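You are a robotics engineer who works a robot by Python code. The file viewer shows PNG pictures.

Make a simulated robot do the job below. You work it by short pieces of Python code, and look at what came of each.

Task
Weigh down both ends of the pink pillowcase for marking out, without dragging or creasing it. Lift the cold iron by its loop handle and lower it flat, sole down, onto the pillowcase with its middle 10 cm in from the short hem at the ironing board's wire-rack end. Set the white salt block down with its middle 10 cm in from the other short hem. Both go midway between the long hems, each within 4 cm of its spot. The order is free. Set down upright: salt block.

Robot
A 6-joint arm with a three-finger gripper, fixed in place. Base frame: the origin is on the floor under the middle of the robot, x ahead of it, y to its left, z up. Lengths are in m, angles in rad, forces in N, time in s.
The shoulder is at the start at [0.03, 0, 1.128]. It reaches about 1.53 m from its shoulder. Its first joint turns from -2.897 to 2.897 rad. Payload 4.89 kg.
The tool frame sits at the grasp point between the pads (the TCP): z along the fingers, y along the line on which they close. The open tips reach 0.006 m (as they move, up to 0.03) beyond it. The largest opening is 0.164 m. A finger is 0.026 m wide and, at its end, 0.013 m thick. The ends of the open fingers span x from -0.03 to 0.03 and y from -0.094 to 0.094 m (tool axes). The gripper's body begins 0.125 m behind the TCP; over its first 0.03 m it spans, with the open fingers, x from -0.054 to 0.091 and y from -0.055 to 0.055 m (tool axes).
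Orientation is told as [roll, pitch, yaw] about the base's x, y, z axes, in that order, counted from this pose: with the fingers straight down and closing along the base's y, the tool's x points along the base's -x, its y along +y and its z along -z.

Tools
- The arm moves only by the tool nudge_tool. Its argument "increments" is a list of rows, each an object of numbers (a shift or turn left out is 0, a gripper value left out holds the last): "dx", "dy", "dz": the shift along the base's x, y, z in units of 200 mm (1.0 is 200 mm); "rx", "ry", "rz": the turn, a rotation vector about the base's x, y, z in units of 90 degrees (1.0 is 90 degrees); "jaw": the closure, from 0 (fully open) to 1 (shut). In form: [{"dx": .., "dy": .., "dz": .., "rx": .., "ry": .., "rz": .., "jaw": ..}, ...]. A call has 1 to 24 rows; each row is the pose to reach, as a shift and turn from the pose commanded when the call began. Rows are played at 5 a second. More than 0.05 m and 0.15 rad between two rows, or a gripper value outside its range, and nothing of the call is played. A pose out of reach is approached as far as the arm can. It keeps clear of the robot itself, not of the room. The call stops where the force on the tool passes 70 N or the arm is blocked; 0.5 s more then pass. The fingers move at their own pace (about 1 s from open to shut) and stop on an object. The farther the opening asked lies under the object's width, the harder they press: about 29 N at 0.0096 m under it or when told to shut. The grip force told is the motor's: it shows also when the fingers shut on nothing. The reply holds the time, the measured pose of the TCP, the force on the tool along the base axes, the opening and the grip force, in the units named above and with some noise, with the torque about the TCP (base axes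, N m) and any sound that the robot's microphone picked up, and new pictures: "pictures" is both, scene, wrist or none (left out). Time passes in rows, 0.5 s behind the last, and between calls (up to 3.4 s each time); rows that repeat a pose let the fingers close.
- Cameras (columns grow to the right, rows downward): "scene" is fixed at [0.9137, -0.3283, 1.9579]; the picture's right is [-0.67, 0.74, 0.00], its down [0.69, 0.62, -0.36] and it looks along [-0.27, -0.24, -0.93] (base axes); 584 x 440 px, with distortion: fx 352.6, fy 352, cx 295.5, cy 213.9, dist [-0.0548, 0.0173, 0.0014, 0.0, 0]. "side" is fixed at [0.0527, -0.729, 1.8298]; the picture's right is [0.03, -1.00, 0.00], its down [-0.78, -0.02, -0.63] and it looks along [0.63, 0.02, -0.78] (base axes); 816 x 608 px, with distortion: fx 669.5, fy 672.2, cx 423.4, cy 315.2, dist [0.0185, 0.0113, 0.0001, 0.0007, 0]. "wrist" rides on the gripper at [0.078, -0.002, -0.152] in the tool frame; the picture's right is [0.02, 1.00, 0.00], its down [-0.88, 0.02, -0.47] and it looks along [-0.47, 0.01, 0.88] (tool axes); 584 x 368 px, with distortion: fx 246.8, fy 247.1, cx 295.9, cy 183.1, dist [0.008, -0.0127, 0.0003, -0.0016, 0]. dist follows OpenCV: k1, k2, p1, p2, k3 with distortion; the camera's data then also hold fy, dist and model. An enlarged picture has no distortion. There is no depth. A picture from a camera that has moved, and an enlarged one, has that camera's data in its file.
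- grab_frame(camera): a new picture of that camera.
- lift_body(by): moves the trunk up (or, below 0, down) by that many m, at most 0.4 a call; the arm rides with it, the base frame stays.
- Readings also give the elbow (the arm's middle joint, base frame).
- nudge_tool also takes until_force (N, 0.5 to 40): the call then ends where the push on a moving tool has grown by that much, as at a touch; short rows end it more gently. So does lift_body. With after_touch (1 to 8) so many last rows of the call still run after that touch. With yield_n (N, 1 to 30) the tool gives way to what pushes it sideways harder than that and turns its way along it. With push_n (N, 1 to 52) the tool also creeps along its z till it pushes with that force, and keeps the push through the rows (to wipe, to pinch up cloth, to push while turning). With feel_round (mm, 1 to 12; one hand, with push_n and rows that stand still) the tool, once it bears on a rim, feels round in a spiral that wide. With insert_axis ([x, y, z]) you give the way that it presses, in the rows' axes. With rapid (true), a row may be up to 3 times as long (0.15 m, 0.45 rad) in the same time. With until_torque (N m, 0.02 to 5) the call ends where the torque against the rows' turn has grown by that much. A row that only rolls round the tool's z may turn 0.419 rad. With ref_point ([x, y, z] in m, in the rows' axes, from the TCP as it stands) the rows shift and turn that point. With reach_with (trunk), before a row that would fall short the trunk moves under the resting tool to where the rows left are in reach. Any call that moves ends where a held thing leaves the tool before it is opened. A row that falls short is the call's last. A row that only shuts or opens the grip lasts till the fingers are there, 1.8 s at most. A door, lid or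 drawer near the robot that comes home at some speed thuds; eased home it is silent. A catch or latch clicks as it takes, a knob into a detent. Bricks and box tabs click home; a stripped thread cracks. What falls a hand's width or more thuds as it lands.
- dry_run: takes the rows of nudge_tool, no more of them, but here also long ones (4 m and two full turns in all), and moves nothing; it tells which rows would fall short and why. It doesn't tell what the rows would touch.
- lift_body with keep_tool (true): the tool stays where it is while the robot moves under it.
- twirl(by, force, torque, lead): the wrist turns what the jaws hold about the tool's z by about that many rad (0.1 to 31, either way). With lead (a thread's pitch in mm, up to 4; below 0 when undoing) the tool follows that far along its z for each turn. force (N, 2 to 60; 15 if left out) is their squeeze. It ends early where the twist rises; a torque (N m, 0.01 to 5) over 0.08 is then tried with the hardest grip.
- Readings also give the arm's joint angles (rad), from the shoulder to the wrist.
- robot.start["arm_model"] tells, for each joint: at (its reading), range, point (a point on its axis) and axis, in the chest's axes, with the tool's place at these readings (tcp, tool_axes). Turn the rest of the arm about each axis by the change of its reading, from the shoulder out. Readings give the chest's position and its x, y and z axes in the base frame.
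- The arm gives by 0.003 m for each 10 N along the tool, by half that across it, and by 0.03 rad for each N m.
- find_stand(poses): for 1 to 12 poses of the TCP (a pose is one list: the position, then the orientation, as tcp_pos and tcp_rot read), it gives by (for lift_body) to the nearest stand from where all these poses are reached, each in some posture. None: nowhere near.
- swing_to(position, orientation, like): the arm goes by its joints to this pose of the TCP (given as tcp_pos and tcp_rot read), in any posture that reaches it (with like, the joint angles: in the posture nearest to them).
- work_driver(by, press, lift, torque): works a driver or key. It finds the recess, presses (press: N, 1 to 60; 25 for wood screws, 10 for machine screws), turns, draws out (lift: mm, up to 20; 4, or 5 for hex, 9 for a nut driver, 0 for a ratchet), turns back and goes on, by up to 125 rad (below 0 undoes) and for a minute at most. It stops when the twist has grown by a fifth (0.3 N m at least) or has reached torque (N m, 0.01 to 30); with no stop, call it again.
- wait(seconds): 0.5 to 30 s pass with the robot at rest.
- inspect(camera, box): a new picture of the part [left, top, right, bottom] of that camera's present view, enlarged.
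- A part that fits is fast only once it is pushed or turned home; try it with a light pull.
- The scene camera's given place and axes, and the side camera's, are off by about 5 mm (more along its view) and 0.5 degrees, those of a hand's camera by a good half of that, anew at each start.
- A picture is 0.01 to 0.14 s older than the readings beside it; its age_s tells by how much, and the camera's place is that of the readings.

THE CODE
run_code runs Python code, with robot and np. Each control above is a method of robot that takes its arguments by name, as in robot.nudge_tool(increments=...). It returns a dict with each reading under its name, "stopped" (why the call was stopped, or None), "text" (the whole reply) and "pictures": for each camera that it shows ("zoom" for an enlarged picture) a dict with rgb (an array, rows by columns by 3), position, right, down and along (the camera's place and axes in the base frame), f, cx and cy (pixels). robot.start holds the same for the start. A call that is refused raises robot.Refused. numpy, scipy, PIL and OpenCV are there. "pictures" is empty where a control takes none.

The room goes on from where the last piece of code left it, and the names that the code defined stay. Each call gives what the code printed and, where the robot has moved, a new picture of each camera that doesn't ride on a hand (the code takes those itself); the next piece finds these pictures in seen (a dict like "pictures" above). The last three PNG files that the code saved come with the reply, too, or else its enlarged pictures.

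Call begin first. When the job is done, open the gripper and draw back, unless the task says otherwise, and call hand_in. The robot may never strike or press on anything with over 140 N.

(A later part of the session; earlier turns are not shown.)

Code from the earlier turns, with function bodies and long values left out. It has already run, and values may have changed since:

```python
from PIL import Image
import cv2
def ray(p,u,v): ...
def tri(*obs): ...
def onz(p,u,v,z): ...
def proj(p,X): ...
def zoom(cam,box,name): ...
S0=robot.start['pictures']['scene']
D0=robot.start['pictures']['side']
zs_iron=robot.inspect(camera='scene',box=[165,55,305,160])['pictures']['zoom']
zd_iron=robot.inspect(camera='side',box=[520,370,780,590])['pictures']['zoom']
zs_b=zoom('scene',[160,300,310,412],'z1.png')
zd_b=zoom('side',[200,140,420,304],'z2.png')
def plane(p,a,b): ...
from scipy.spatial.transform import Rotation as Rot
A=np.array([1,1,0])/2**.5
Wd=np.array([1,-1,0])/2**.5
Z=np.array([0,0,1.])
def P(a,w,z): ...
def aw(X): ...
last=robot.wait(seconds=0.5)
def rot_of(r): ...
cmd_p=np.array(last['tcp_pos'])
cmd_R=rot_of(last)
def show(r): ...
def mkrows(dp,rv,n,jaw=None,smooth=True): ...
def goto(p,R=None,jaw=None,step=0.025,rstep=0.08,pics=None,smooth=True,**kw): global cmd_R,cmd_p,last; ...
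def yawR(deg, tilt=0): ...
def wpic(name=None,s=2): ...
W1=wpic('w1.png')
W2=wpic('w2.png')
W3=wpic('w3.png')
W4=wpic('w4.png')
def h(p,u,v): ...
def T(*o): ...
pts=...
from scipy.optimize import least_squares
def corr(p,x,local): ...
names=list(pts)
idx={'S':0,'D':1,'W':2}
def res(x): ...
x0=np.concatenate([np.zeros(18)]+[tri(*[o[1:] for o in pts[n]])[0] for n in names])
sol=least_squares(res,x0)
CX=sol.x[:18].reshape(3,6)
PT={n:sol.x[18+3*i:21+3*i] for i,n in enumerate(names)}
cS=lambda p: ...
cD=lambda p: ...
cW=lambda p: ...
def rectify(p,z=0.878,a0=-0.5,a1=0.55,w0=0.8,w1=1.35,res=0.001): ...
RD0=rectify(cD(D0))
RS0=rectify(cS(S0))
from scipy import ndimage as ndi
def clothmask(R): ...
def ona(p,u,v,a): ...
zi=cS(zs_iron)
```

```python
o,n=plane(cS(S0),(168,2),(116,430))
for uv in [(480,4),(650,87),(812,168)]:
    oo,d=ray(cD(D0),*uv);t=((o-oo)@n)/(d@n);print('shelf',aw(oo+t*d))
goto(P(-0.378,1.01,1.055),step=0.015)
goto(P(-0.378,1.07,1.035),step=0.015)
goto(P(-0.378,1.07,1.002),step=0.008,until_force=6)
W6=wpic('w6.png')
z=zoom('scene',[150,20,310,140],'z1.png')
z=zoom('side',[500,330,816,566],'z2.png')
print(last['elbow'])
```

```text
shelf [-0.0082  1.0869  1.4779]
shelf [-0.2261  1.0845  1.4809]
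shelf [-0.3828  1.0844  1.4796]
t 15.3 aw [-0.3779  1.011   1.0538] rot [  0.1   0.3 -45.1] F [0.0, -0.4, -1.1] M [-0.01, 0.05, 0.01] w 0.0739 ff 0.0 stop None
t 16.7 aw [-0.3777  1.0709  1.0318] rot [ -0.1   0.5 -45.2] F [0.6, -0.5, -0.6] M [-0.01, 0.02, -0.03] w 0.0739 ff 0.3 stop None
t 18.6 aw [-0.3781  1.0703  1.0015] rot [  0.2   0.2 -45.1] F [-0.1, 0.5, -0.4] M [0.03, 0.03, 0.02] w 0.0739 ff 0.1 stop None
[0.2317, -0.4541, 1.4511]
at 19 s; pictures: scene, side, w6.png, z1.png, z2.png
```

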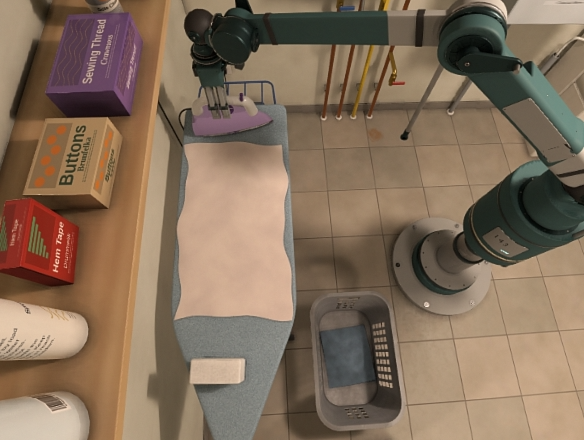

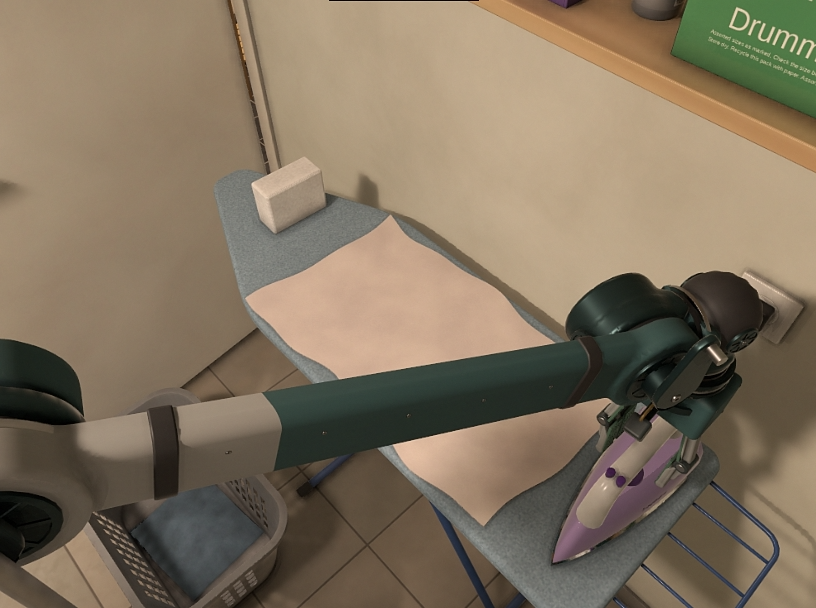

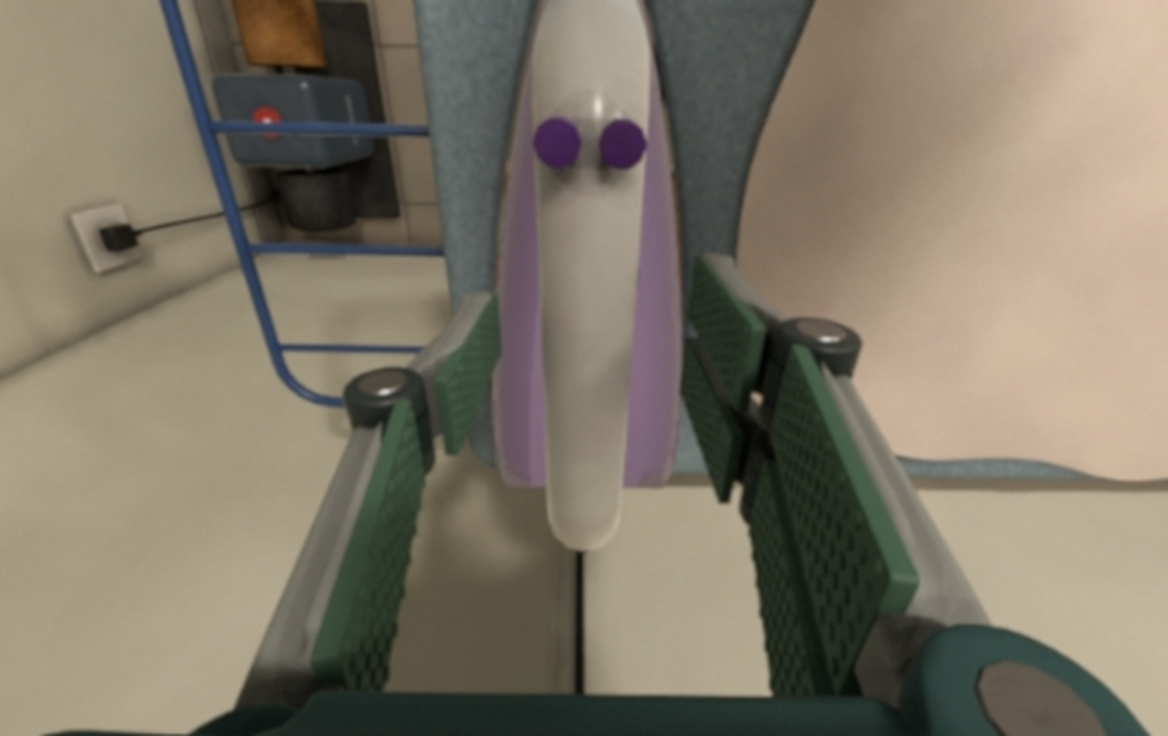

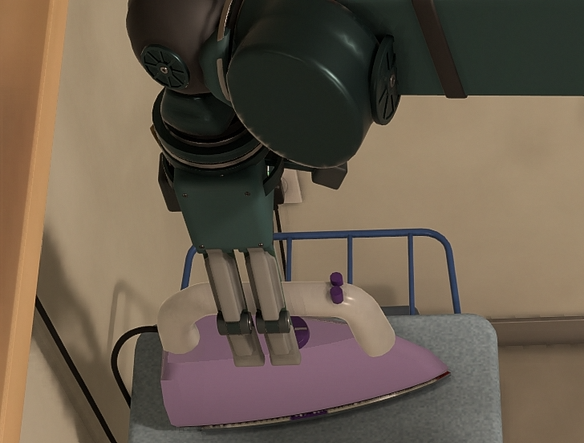

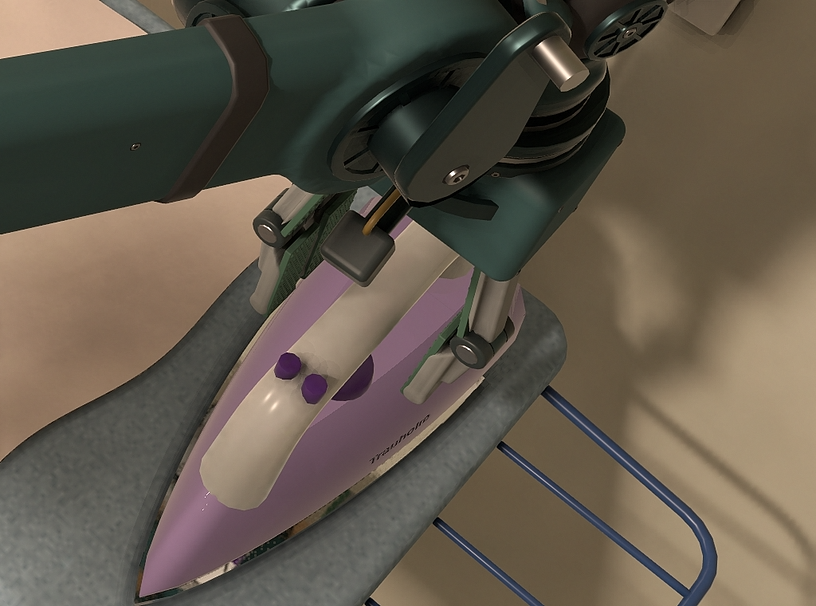

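```python
def jaw(vals):
    global last
    last=robot.nudge_tool(increments=[{'jaw':float(v)} for v in vals]);show(last);return last
F0=robot.wait(seconds=1);show(F0)
jaw([0.62,0.68,0.73,0.77,0.79,0.81,0.81])
jaw([0.84,0.88,0.94,1,1,1])
W7=wpic('w7.png')
if 0.02<last['width']<0.04:
    goto(P(-0.378,1.07,1.02),step=0.003)
    show(robot.wait(seconds=1))
    W8=wpic('w8.png')
    z=zoom('scene',[150,50,290,155],'z1.png')
```

```text
t 19.6 aw [-0.3781  1.0702  1.0017] rot [  0.2   0.3 -45.1] F [0.1, 0.6, 0.5] M [0.01, 0.02, -0.01] w 0.0739 ff 0.0 stop None
['mean force: [-0.14, 0.23, 0.04]']
t 22.0 aw [-0.3792  1.0704  1.0023] rot [  0.1   0.2 -45. ] F [-1.7, -1.7, 0.2] M [0.02, -0.02, 0.05] w 0.0312 ff 1.1 stop None
['mean force: [-0.25, -0.24, 0.0]']
t 24.2 aw [-0.3782  1.0699  1.002 ] rot [  0.1   0.2 -44.9] F [-2.9, -3.1, 0.3] M [0.05, 0.01, 0.06] w 0.0281 ff 28.4 stop None
['mean force: [-2.97, -3.53, 0.46]']
t 26.7 aw [-0.3789  1.0697  1.0171] rot [  0.2   0.1 -45. ] F [-0.4, 0.0, -12.8] M [-0.05, -0.11, 0.03] w 0.0281 ff 29.0 stop None
t 27.7 aw [-0.3789  1.0698  1.017 ] rot [  0.2   0.1 -45. ] F [-0.1, -0.2, -13.2] M [-0.09, -0.09, -0.04] w 0.0281 ff 28.2 stop None
['mean force: [0.11, -0.12, -12.87]']
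at 28 s; pictures: scene, side, w7.png, w8.png, z1.png
```

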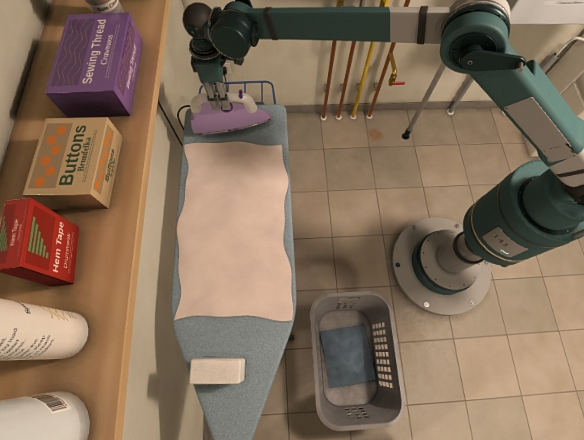

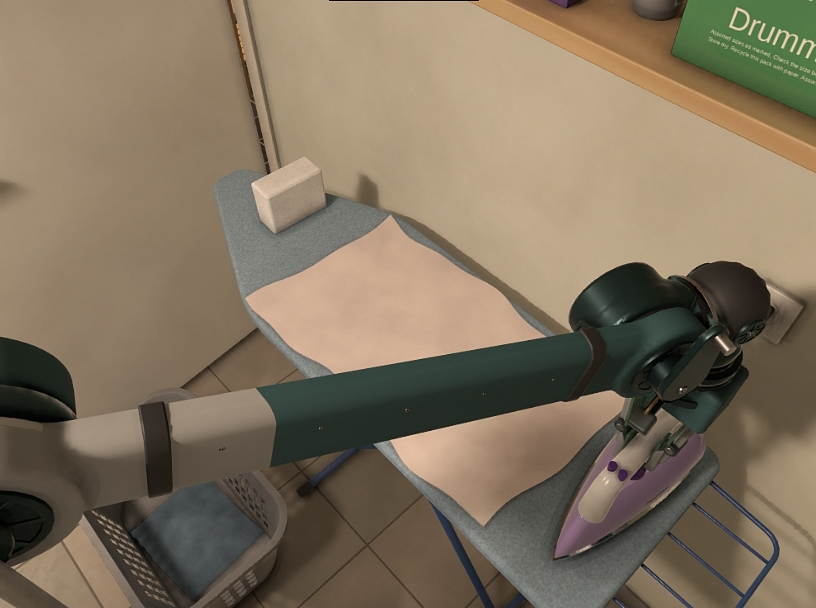

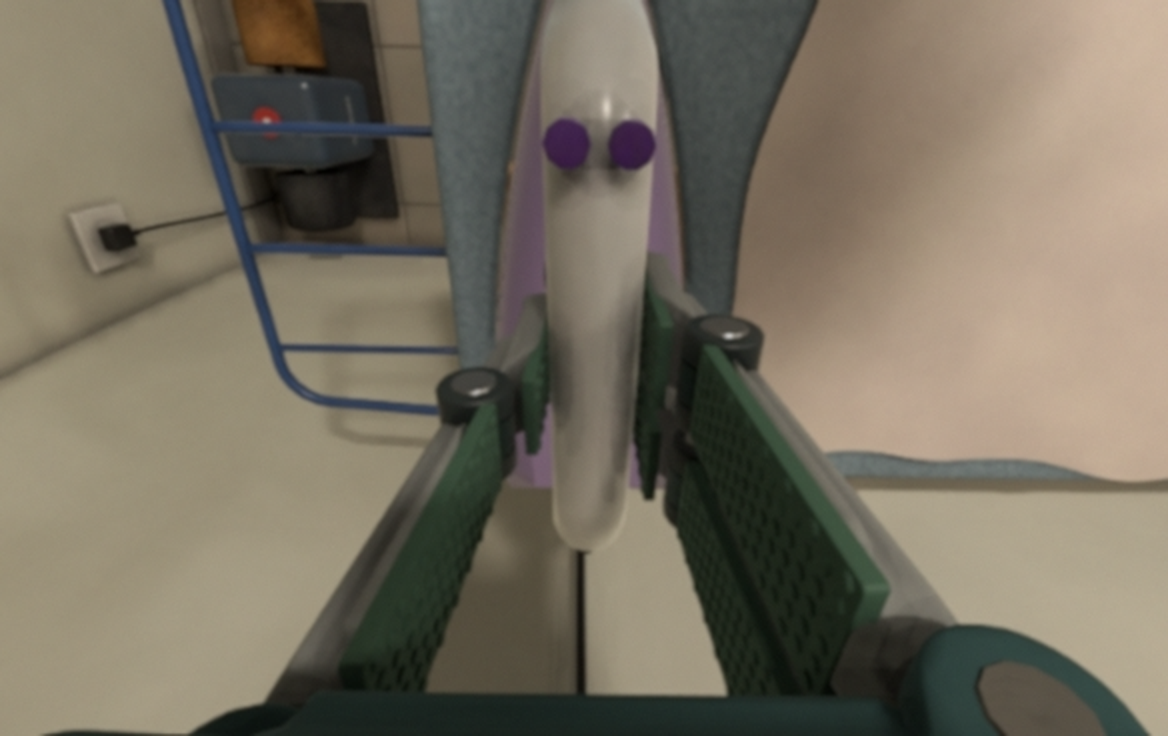

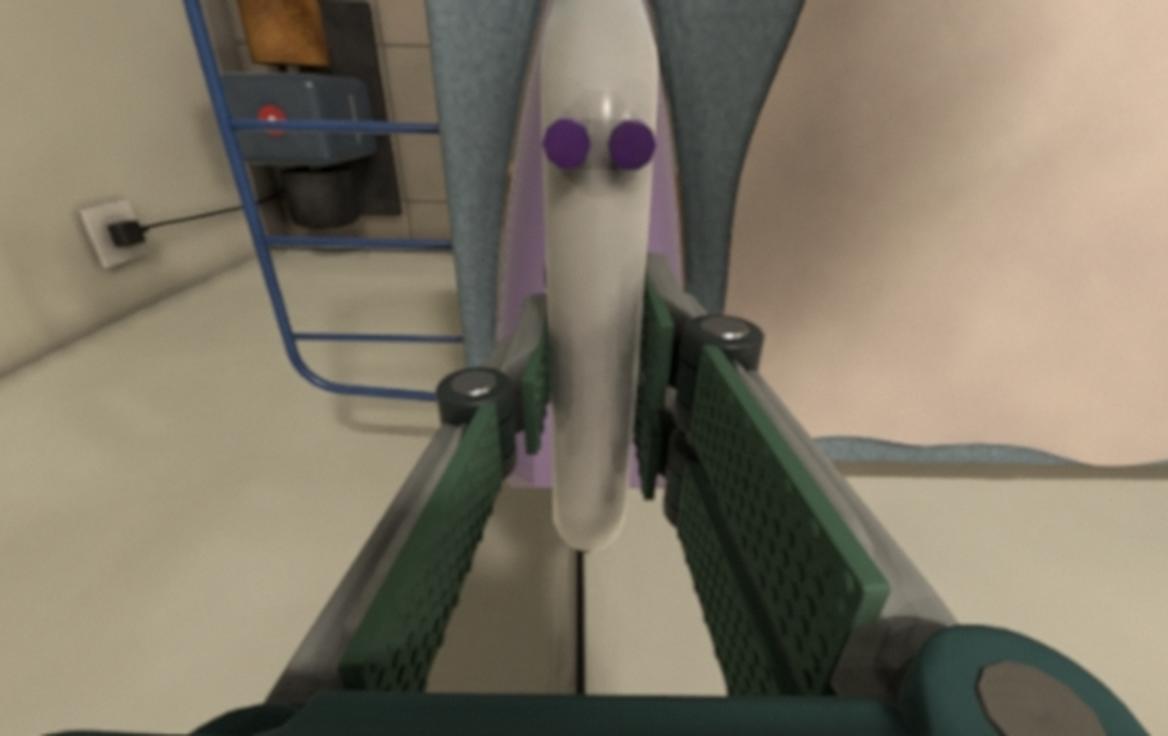

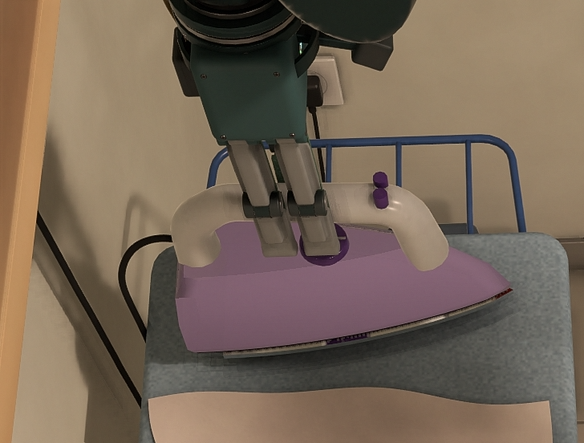

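```python
goto(P(-0.378,1.07,1.055),step=0.005)
goto(P(-0.29,1.07,1.055),step=0.007)
W9=wpic('w9.png')
z=zoom('scene',[140,70,300,190],'z1.png')
z=zoom('side',[520,250,816,470],'z2.png')
```

```text
t 29.4 aw [-0.3788  1.0706  1.0526] rot [  0.2   0.1 -44.9] F [0.1, -0.1, -12.9] M [-0.07, -0.09, -0.01] w 0.0281 ff 28.1 stop None
t 32.4 aw [-0.2892  1.0706  1.0554] rot [  0.1   0.  -44.9] F [0.6, -0.2, -12.5] M [-0.08, -0.14, -0.01] w 0.0281 ff 28.3 stop None
at 34 s; pictures: scene, side, w9.png, z1.png, z2.png
```

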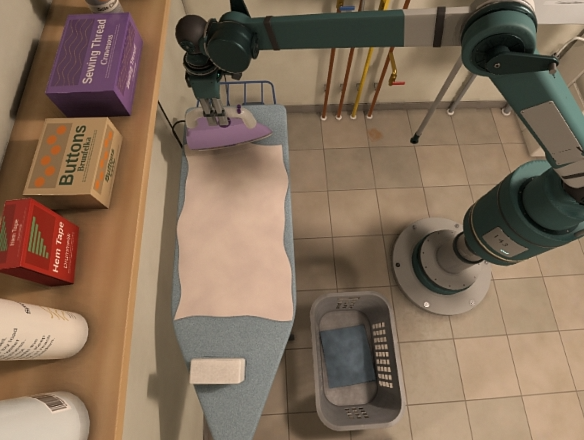

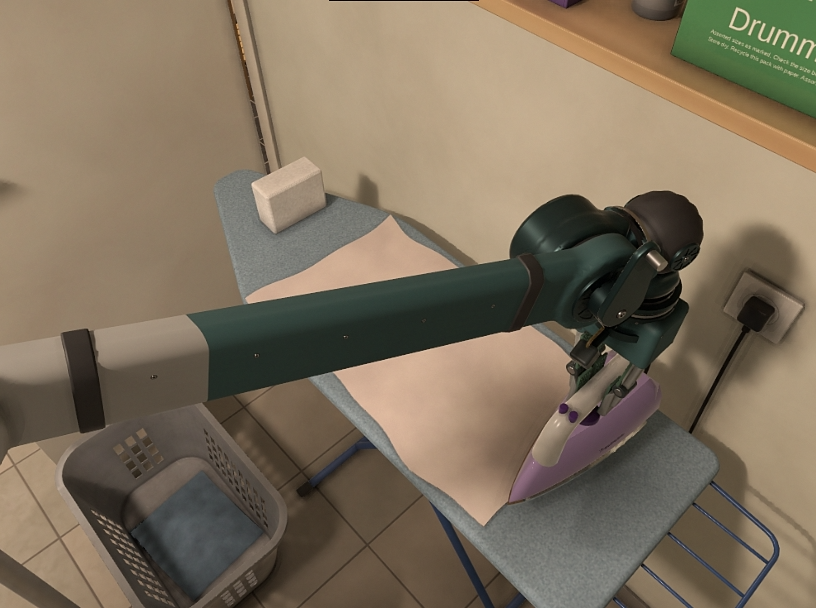

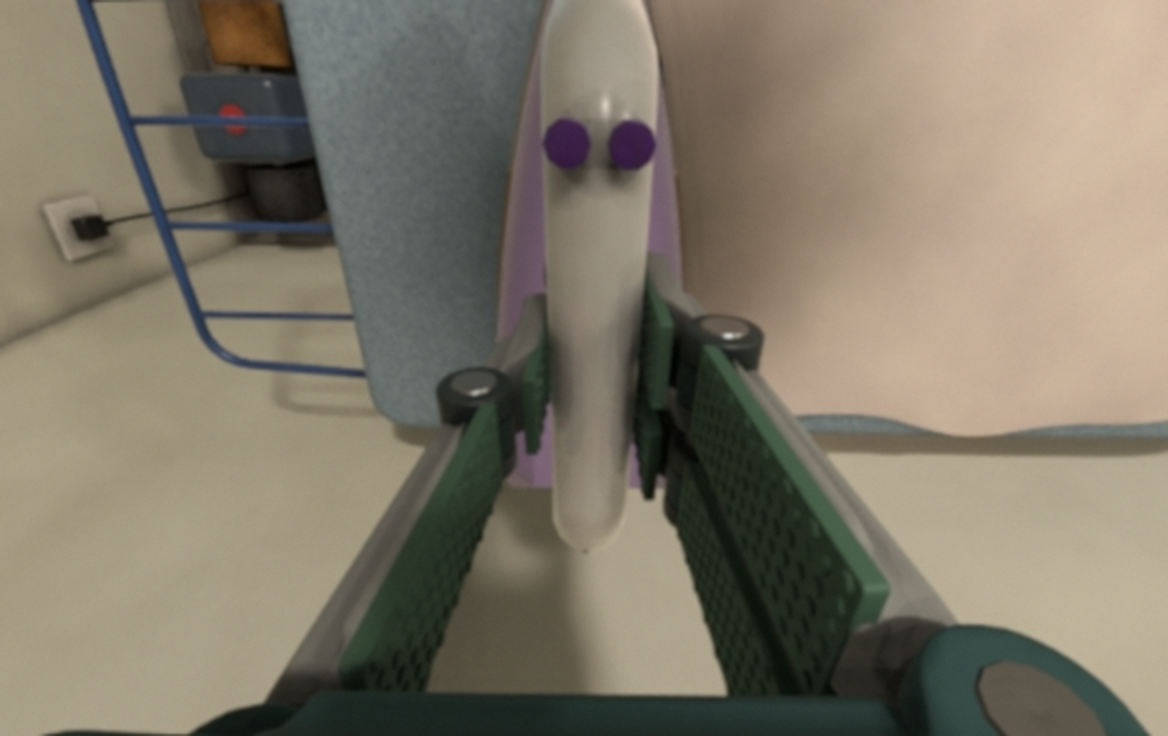

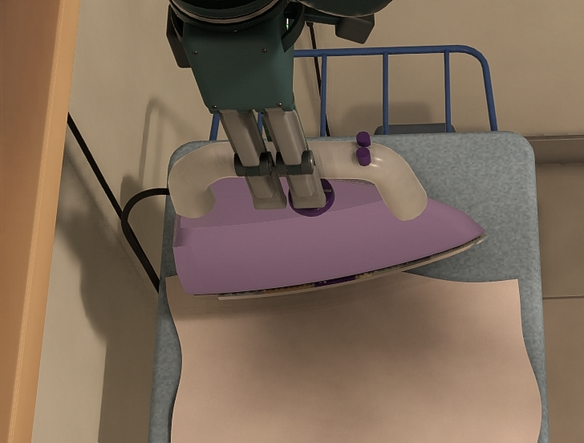

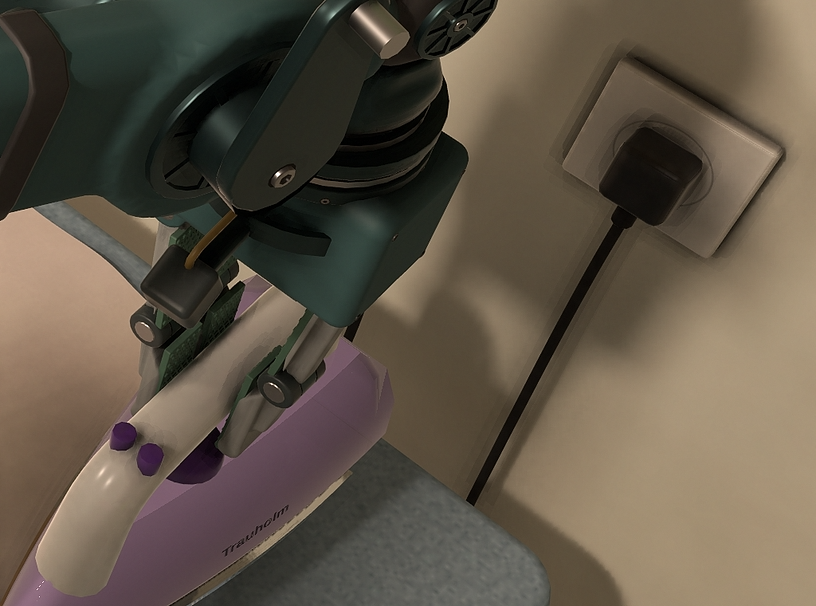

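```python
Rlev=Rot.from_rotvec(Wd*np.radians(0.6))*cmd_R
goto(P(-0.187,1.067,1.055),Rlev,step=0.007)
goto(P(-0.187,1.067,1.016),step=0.005)
show(robot.wait(seconds=0.6))
W10=wpic('w10.png')
z1=zoom('scene',[150,90,310,210],'z1.png')
z2=zoom('side',[430,320,680,510],'z2.png')
```

```text
t 37.1 aw [-0.1877  1.0658  1.0544] rot [  0.5   0.2 -45.1] F [0.1, 0.2, -11.7] M [-0.13, -0.07, 0.01] w 0.0281 ff 28.7 stop None
t 39.3 aw [-0.1877  1.0654  1.0137] rot [  0.6   0.1 -44.9] F [0.8, 1.1, -12.7] M [-0.1, -0.11, 0.0] w 0.0281 ff 28.3 stop None
t 39.9 aw [-0.1877  1.0654  1.0138] rot [  0.6   0.2 -44.9] F [0.5, 0.3, -13.0] M [-0.08, -0.11, 0.03] w 0.0281 ff 28.1 stop None
['mean force: [0.12, 0.05, -12.71]']
at 40 s; pictures: scene, side, w10.png, z1.png, z2.png
```

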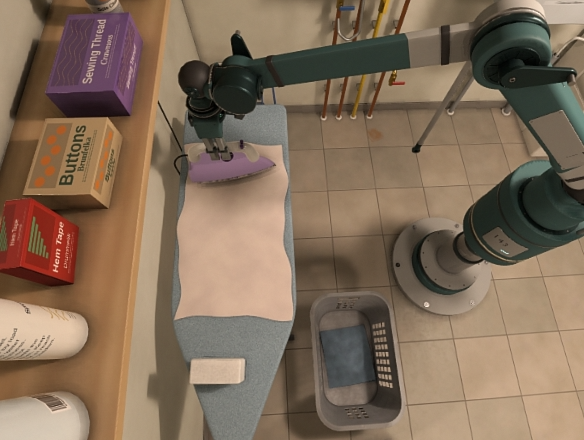

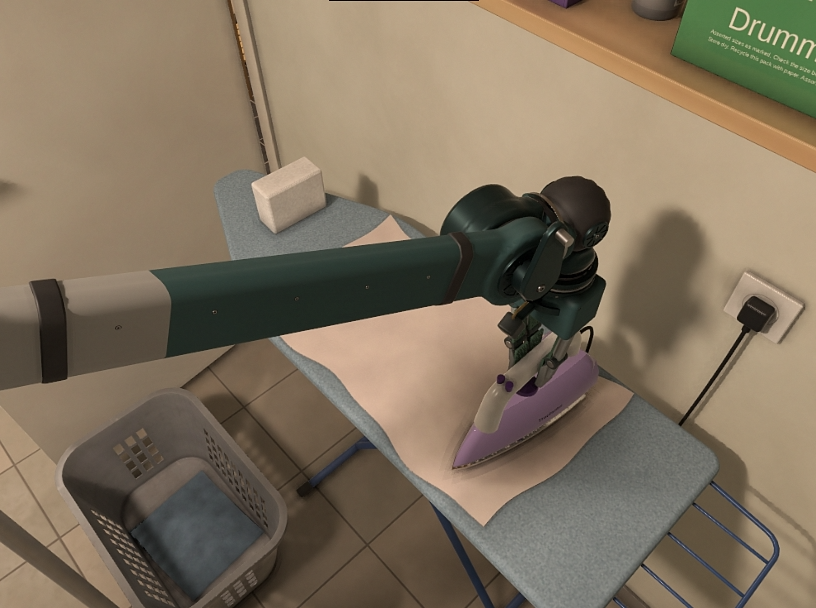

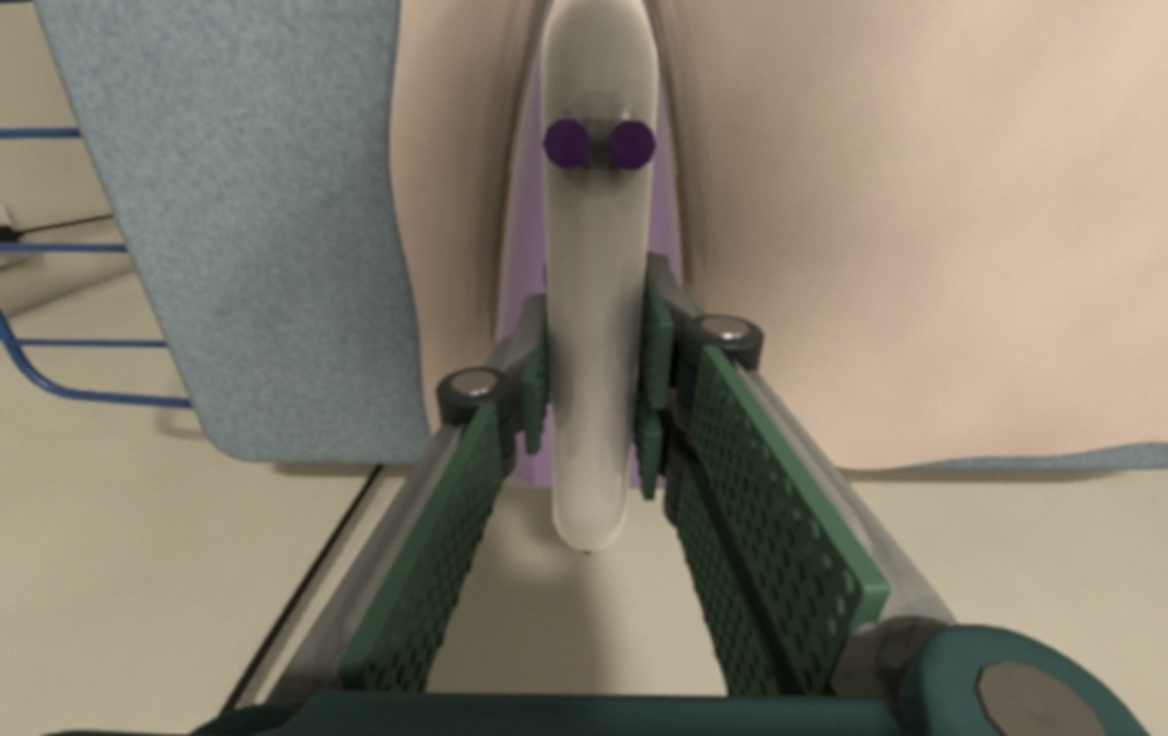

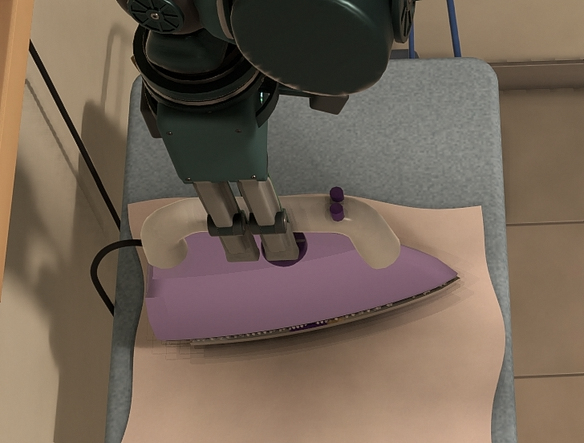

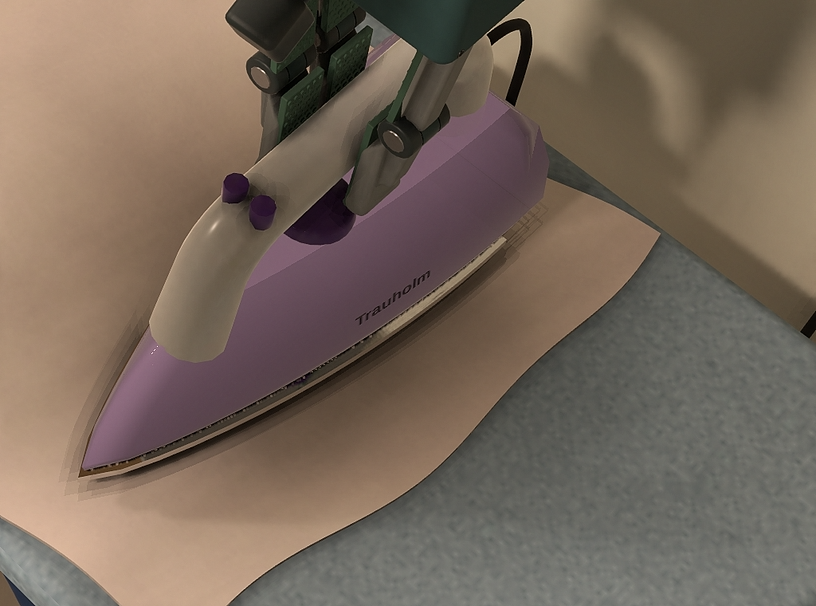

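```python
print('tip',T((cS(z1),460,277),(cD(z2),79,477)))
def mf(r):
    import re
    return np.array(eval(re.search(r'mean force: (\[.*?\])',r['text']).group(1)))
def settle(weight,zmin,first):
    goto(np.r_[cmd_p[:2],first],step=0.0015)
    while True:
        r=robot.wait(seconds=0.6);f=mf(r);print('  cmd z',round(cmd_p[2],4),'z',r['tcp_pos'][2],f,r['moment'])
        if f[2]>-1.5 or cmd_p[2]<zmin: break
        dz=0.002 if f[2]<-0.45*weight else 0.001
        goto(cmd_p-dz*Z,step=0.001)
settle(12.8,0.995,1.009)
W11=wpic('w11.png')
z2=zoom('side',[430,320,680,510],'z2.png')
```

```text
tip (array([-0.1854,  0.9009,  0.8943]), [0.0002, 0.0002])
t 41.4 aw [-0.1867  1.0673  1.0084] rot [  0.6   0.2 -44.9] F [-0.8, -0.3, -12.1] M [-0.09, -0.06, -0.01] w 0.0281 ff 28.3 stop None
  cmd z 1.009 z 1.0083 [ -0.43  -0.11 -12.65] [-0.09, -0.12, -0.01]
t 43.0 aw [-0.1853  1.0676  1.0068] rot [  0.6   0.2 -44.9] F [-0.4, 1.1, -12.4] M [-0.11, -0.1, -0.02] w 0.0281 ff 28.6 stop None
  cmd z 1.007 z 1.0067 [  0.22  -0.05 -13.15] [-0.12, -0.11, -0.03]
t 44.2 aw [-0.1877  1.0669  1.0026] rot [  0.6   0.2 -44.9] F [0.1, -0.3, -13.3] M [-0.05, -0.09, -0.04] w 0.0281 ff 28.6 stop None
  cmd z 1.005 z 1.0027 [ -0.34  -0.11 -12.91] [-0.11, -0.12, 0.02]
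t 45.9 aw [-0.1869  1.0671  1.0028] rot [  0.4   0.2 -44.9] F [-0.6, 1.1, -8.4] M [-0.16, 0.09, 0.03] w 0.0281 ff 28.0 stop None
  cmd z 1.003 z 1.0028 [-0.46  0.26 -8.59] [-0.17, 0.08, 0.01]
t 47.2 aw [-0.1865  1.0672  1.0027] rot [  0.4   0.2 -44.9] F [-0.3, 0.2, -2.5] M [-0.24, 0.19, 0.06] w 0.0281 ff 28.5 stop None
  cmd z 1.001 z 1.0027 [-0.31  0.42 -2.5 ] [-0.14, 0.03, 0.0]
t 48.4 aw [-0.1867  1.0672  1.0027] rot [  0.4   0.2 -44.9] F [0.7, 0.5, -2.1] M [-0.08, 0.05, 0.03] w 0.0281 ff 28.3 stop None
  cmd z 1.0 z 1.0027 [ 0.22  0.33 -2.43] [-0.17, 0.08, 0.01]
t 49.6 aw [-0.1865  1.0671  1.0024] rot [  0.4   0.2 -44.9] F [1.1, 0.1, 9.4] M [0.27, 0.09, 0.0] w 0.0281 ff 28.8 stop None
  cmd z 0.999 z 1.0023 [-0.05  0.42  2.6 ] [0.02, 0.05, 0.03]
at 50 s; pictures: scene, side, w11.png, z2.png
```

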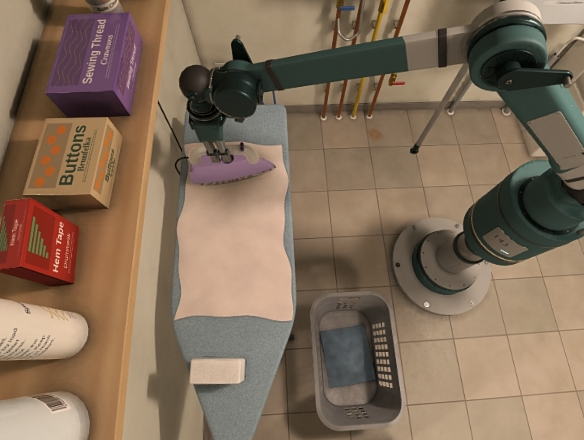

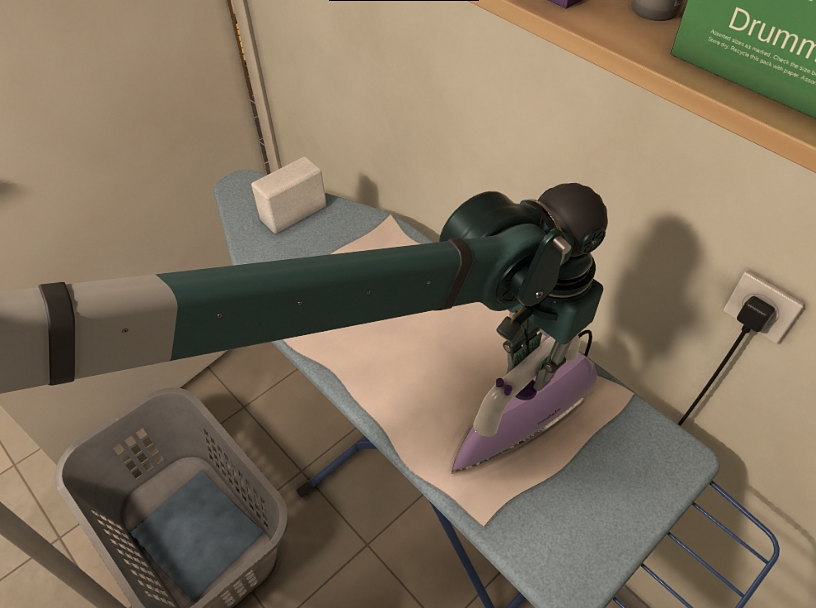

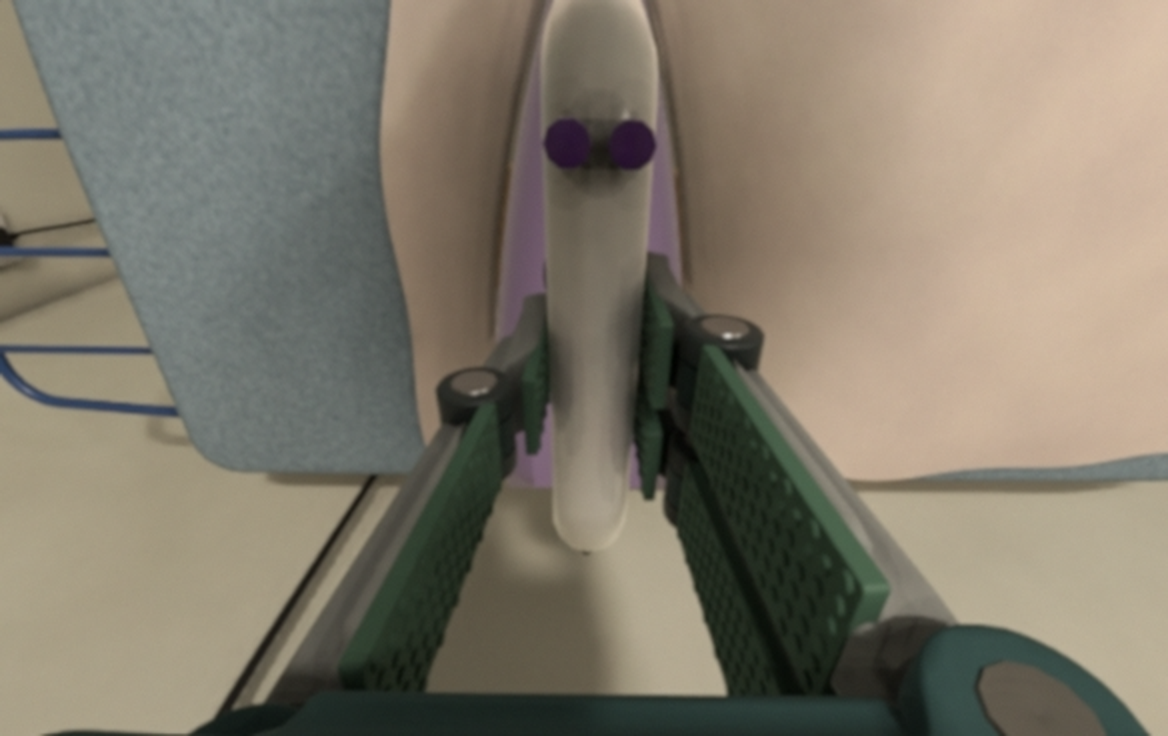

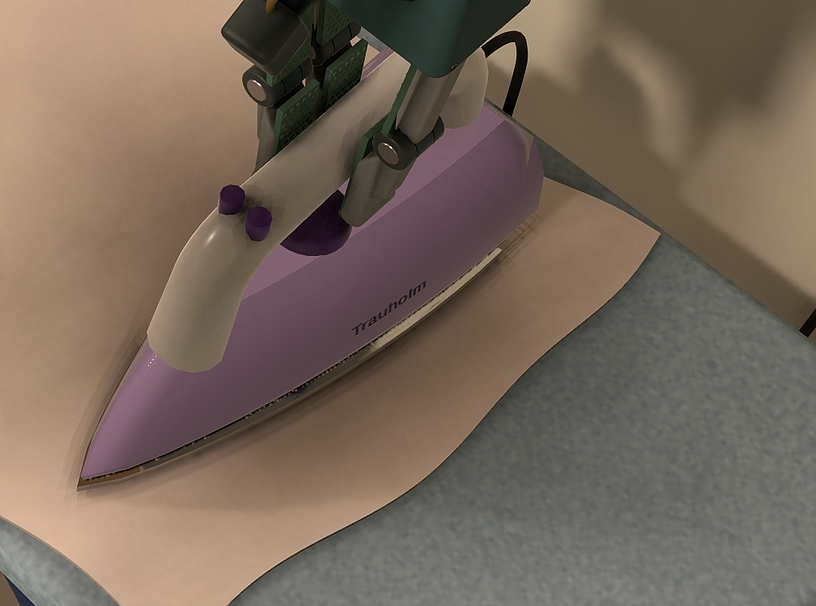

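```python
jaw([0.86,0.84,0.82,0.80,0.77,0.72,0.65,0.55,0.5,0.5])
goto(P(-0.187,1.067,1.075),step=0.01)
goto(P(-0.187,0.97,1.11),yawR(-45),step=0.02)
W12=wpic('w12.png')
goto(P(0.453,0.98,1.09),jaw=0.3,step=0.028)
W13=wpic('w13.png')
z2=zoom('side',[430,320,680,510],'z2.png')
```

```text
t 55.7 aw [-0.1853  1.0678  1.002 ] rot [  0.3   0.2 -45. ] F [-0.3, -0.1, 0.7] M [0.01, -0.01, -0.05] w 0.0816 ff 0.1 stop None
['mean force: [0.09, -0.03, -1.31]']
t 57.6 aw [-0.1882  1.0663  1.0753] rot [  0.3   0.2 -45. ] F [0.3, 1.7, -0.2] M [0.01, 0.0, 0.02] w 0.0816 ff 0.2 stop None
t 59.2 aw [-0.1855  0.9705  1.1091] rot [ -0.2  -0.5 -44.9] F [0.3, 0.3, 1.2] M [-0.05, 0.0, 0.04] w 0.0816 ff 0.1 stop None
t 64.2 aw [0.4534 0.9808 1.0897] rot [ -0.2   0.1 -45. ] F [-0.1, 0.0, -0.6] M [-0.02, -0.01, 0.02] w 0.1144 ff 0.1 stop None
at 64 s; pictures: scene, side, w12.png, w13.png, z2.png
```

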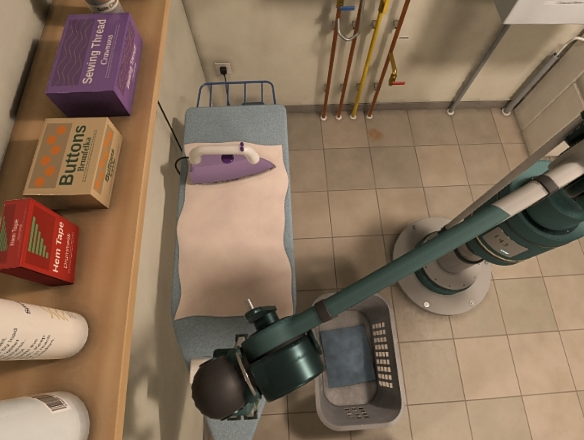

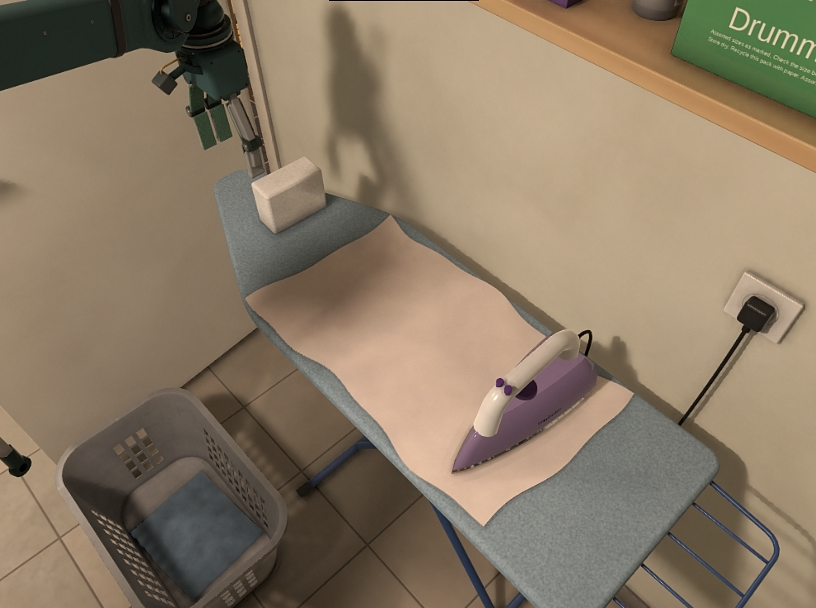

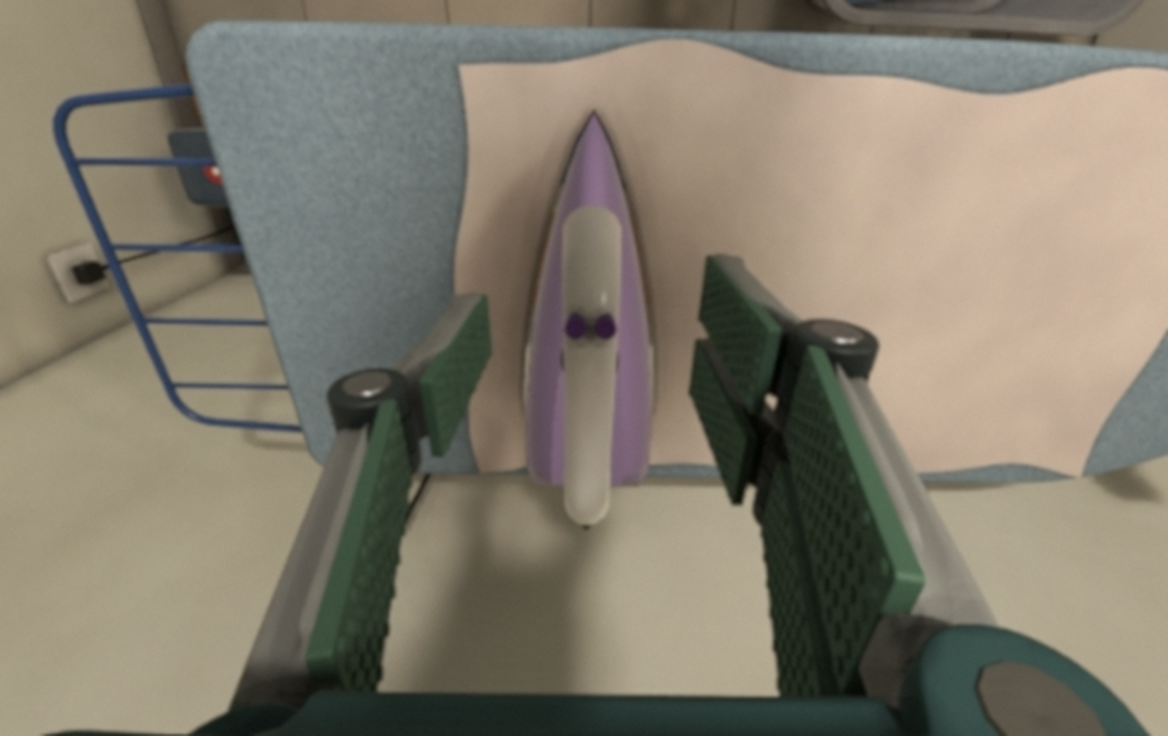

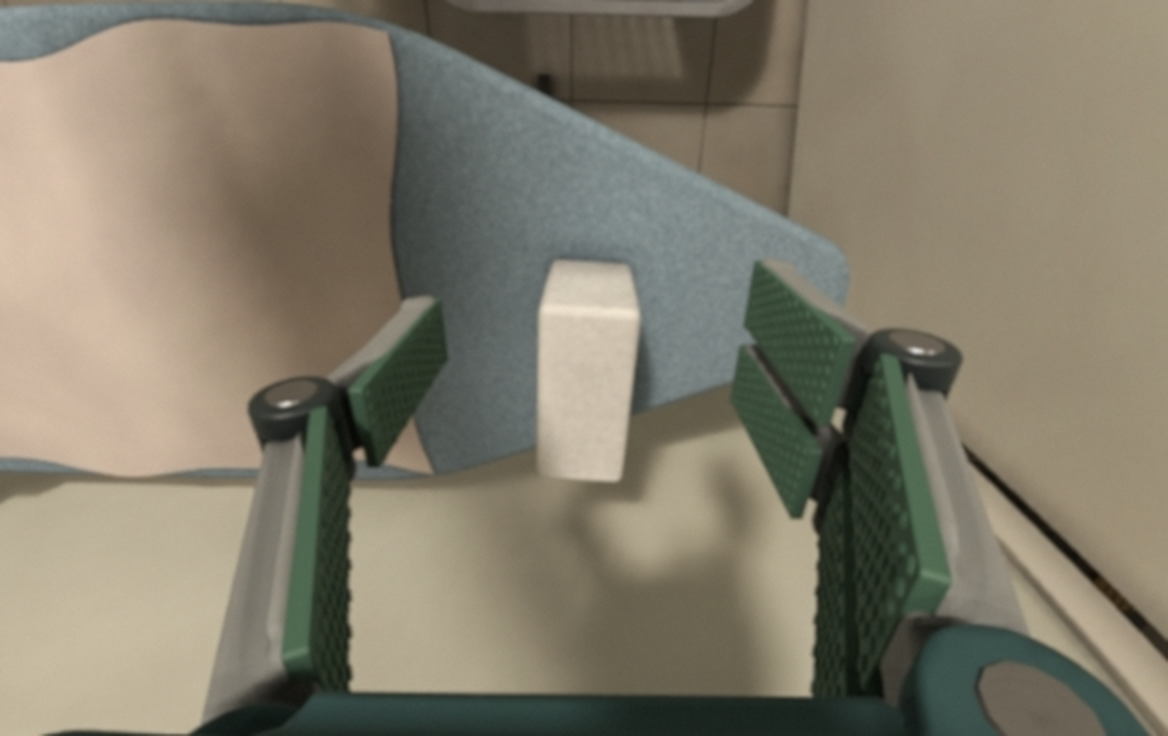

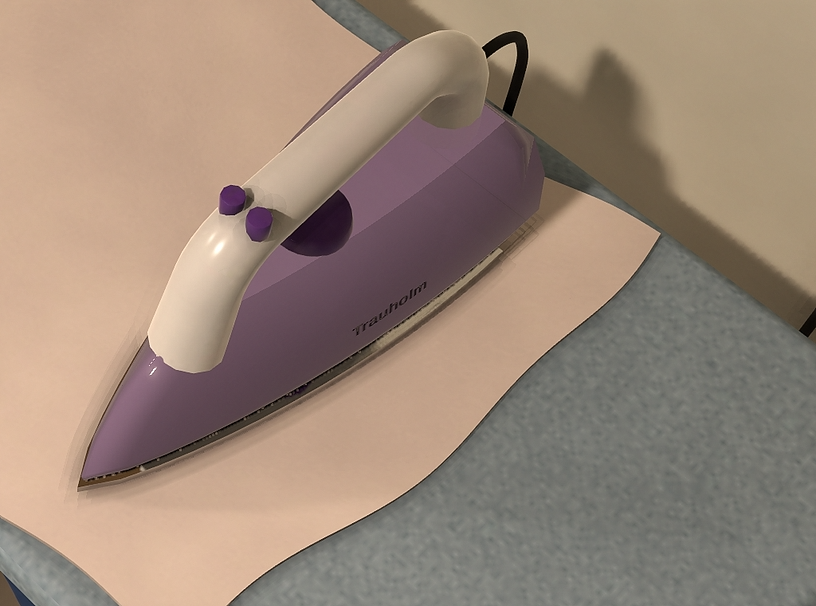

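```python
c=[aw(onz(*h(cW(W13),*uv),0.971)) for uv in [(539,310),(641,312),(622,481),(537,477)]]
print(c,np.mean(c,0))
d=(c[2]+c[3]-c[0]-c[1]);print(np.degrees(np.arctan2(d[0],d[1])))
goto(P(0.453,1.074,1.03),yawR(-47.2),step=0.015)
goto(P(0.453,1.074,0.94),step=0.01,until_force=6)
W14=wpic('w14.png')
z2=zoom('side',[190,100,410,264],'z2.png')
```

```text
[array([0.4243, 1.014 , 0.971 ]), array([0.4842, 1.0138, 0.971 ]), array([0.4796, 1.1427, 0.971 ]), array([0.4192, 1.1405, 0.971 ])] [0.451825 1.07775  0.971   ]
-2.1750276770677375
t 66.3 aw [0.4533 1.0742 1.0269] rot [ -0.2   0.2 -47.3] F [0.9, 0.6, -0.2] M [-0.04, 0.01, 0.01] w 0.1144 ff 0.0 stop None
t 68.3 aw [0.4516 1.0741 1.0009] rot [ -0.1   0.  -47.3] F [-0.1, -0.3, 0.4] M [0.01, -0.05, 0.0] w 0.1144 ff 0.0 stop stopped in row 5: the force on the tool changed by as much as was asked; the commanded pose now lies on the row's line, as far along as the tool got
at 68 s; pictures: scene, side, w14.png, z2.png
```

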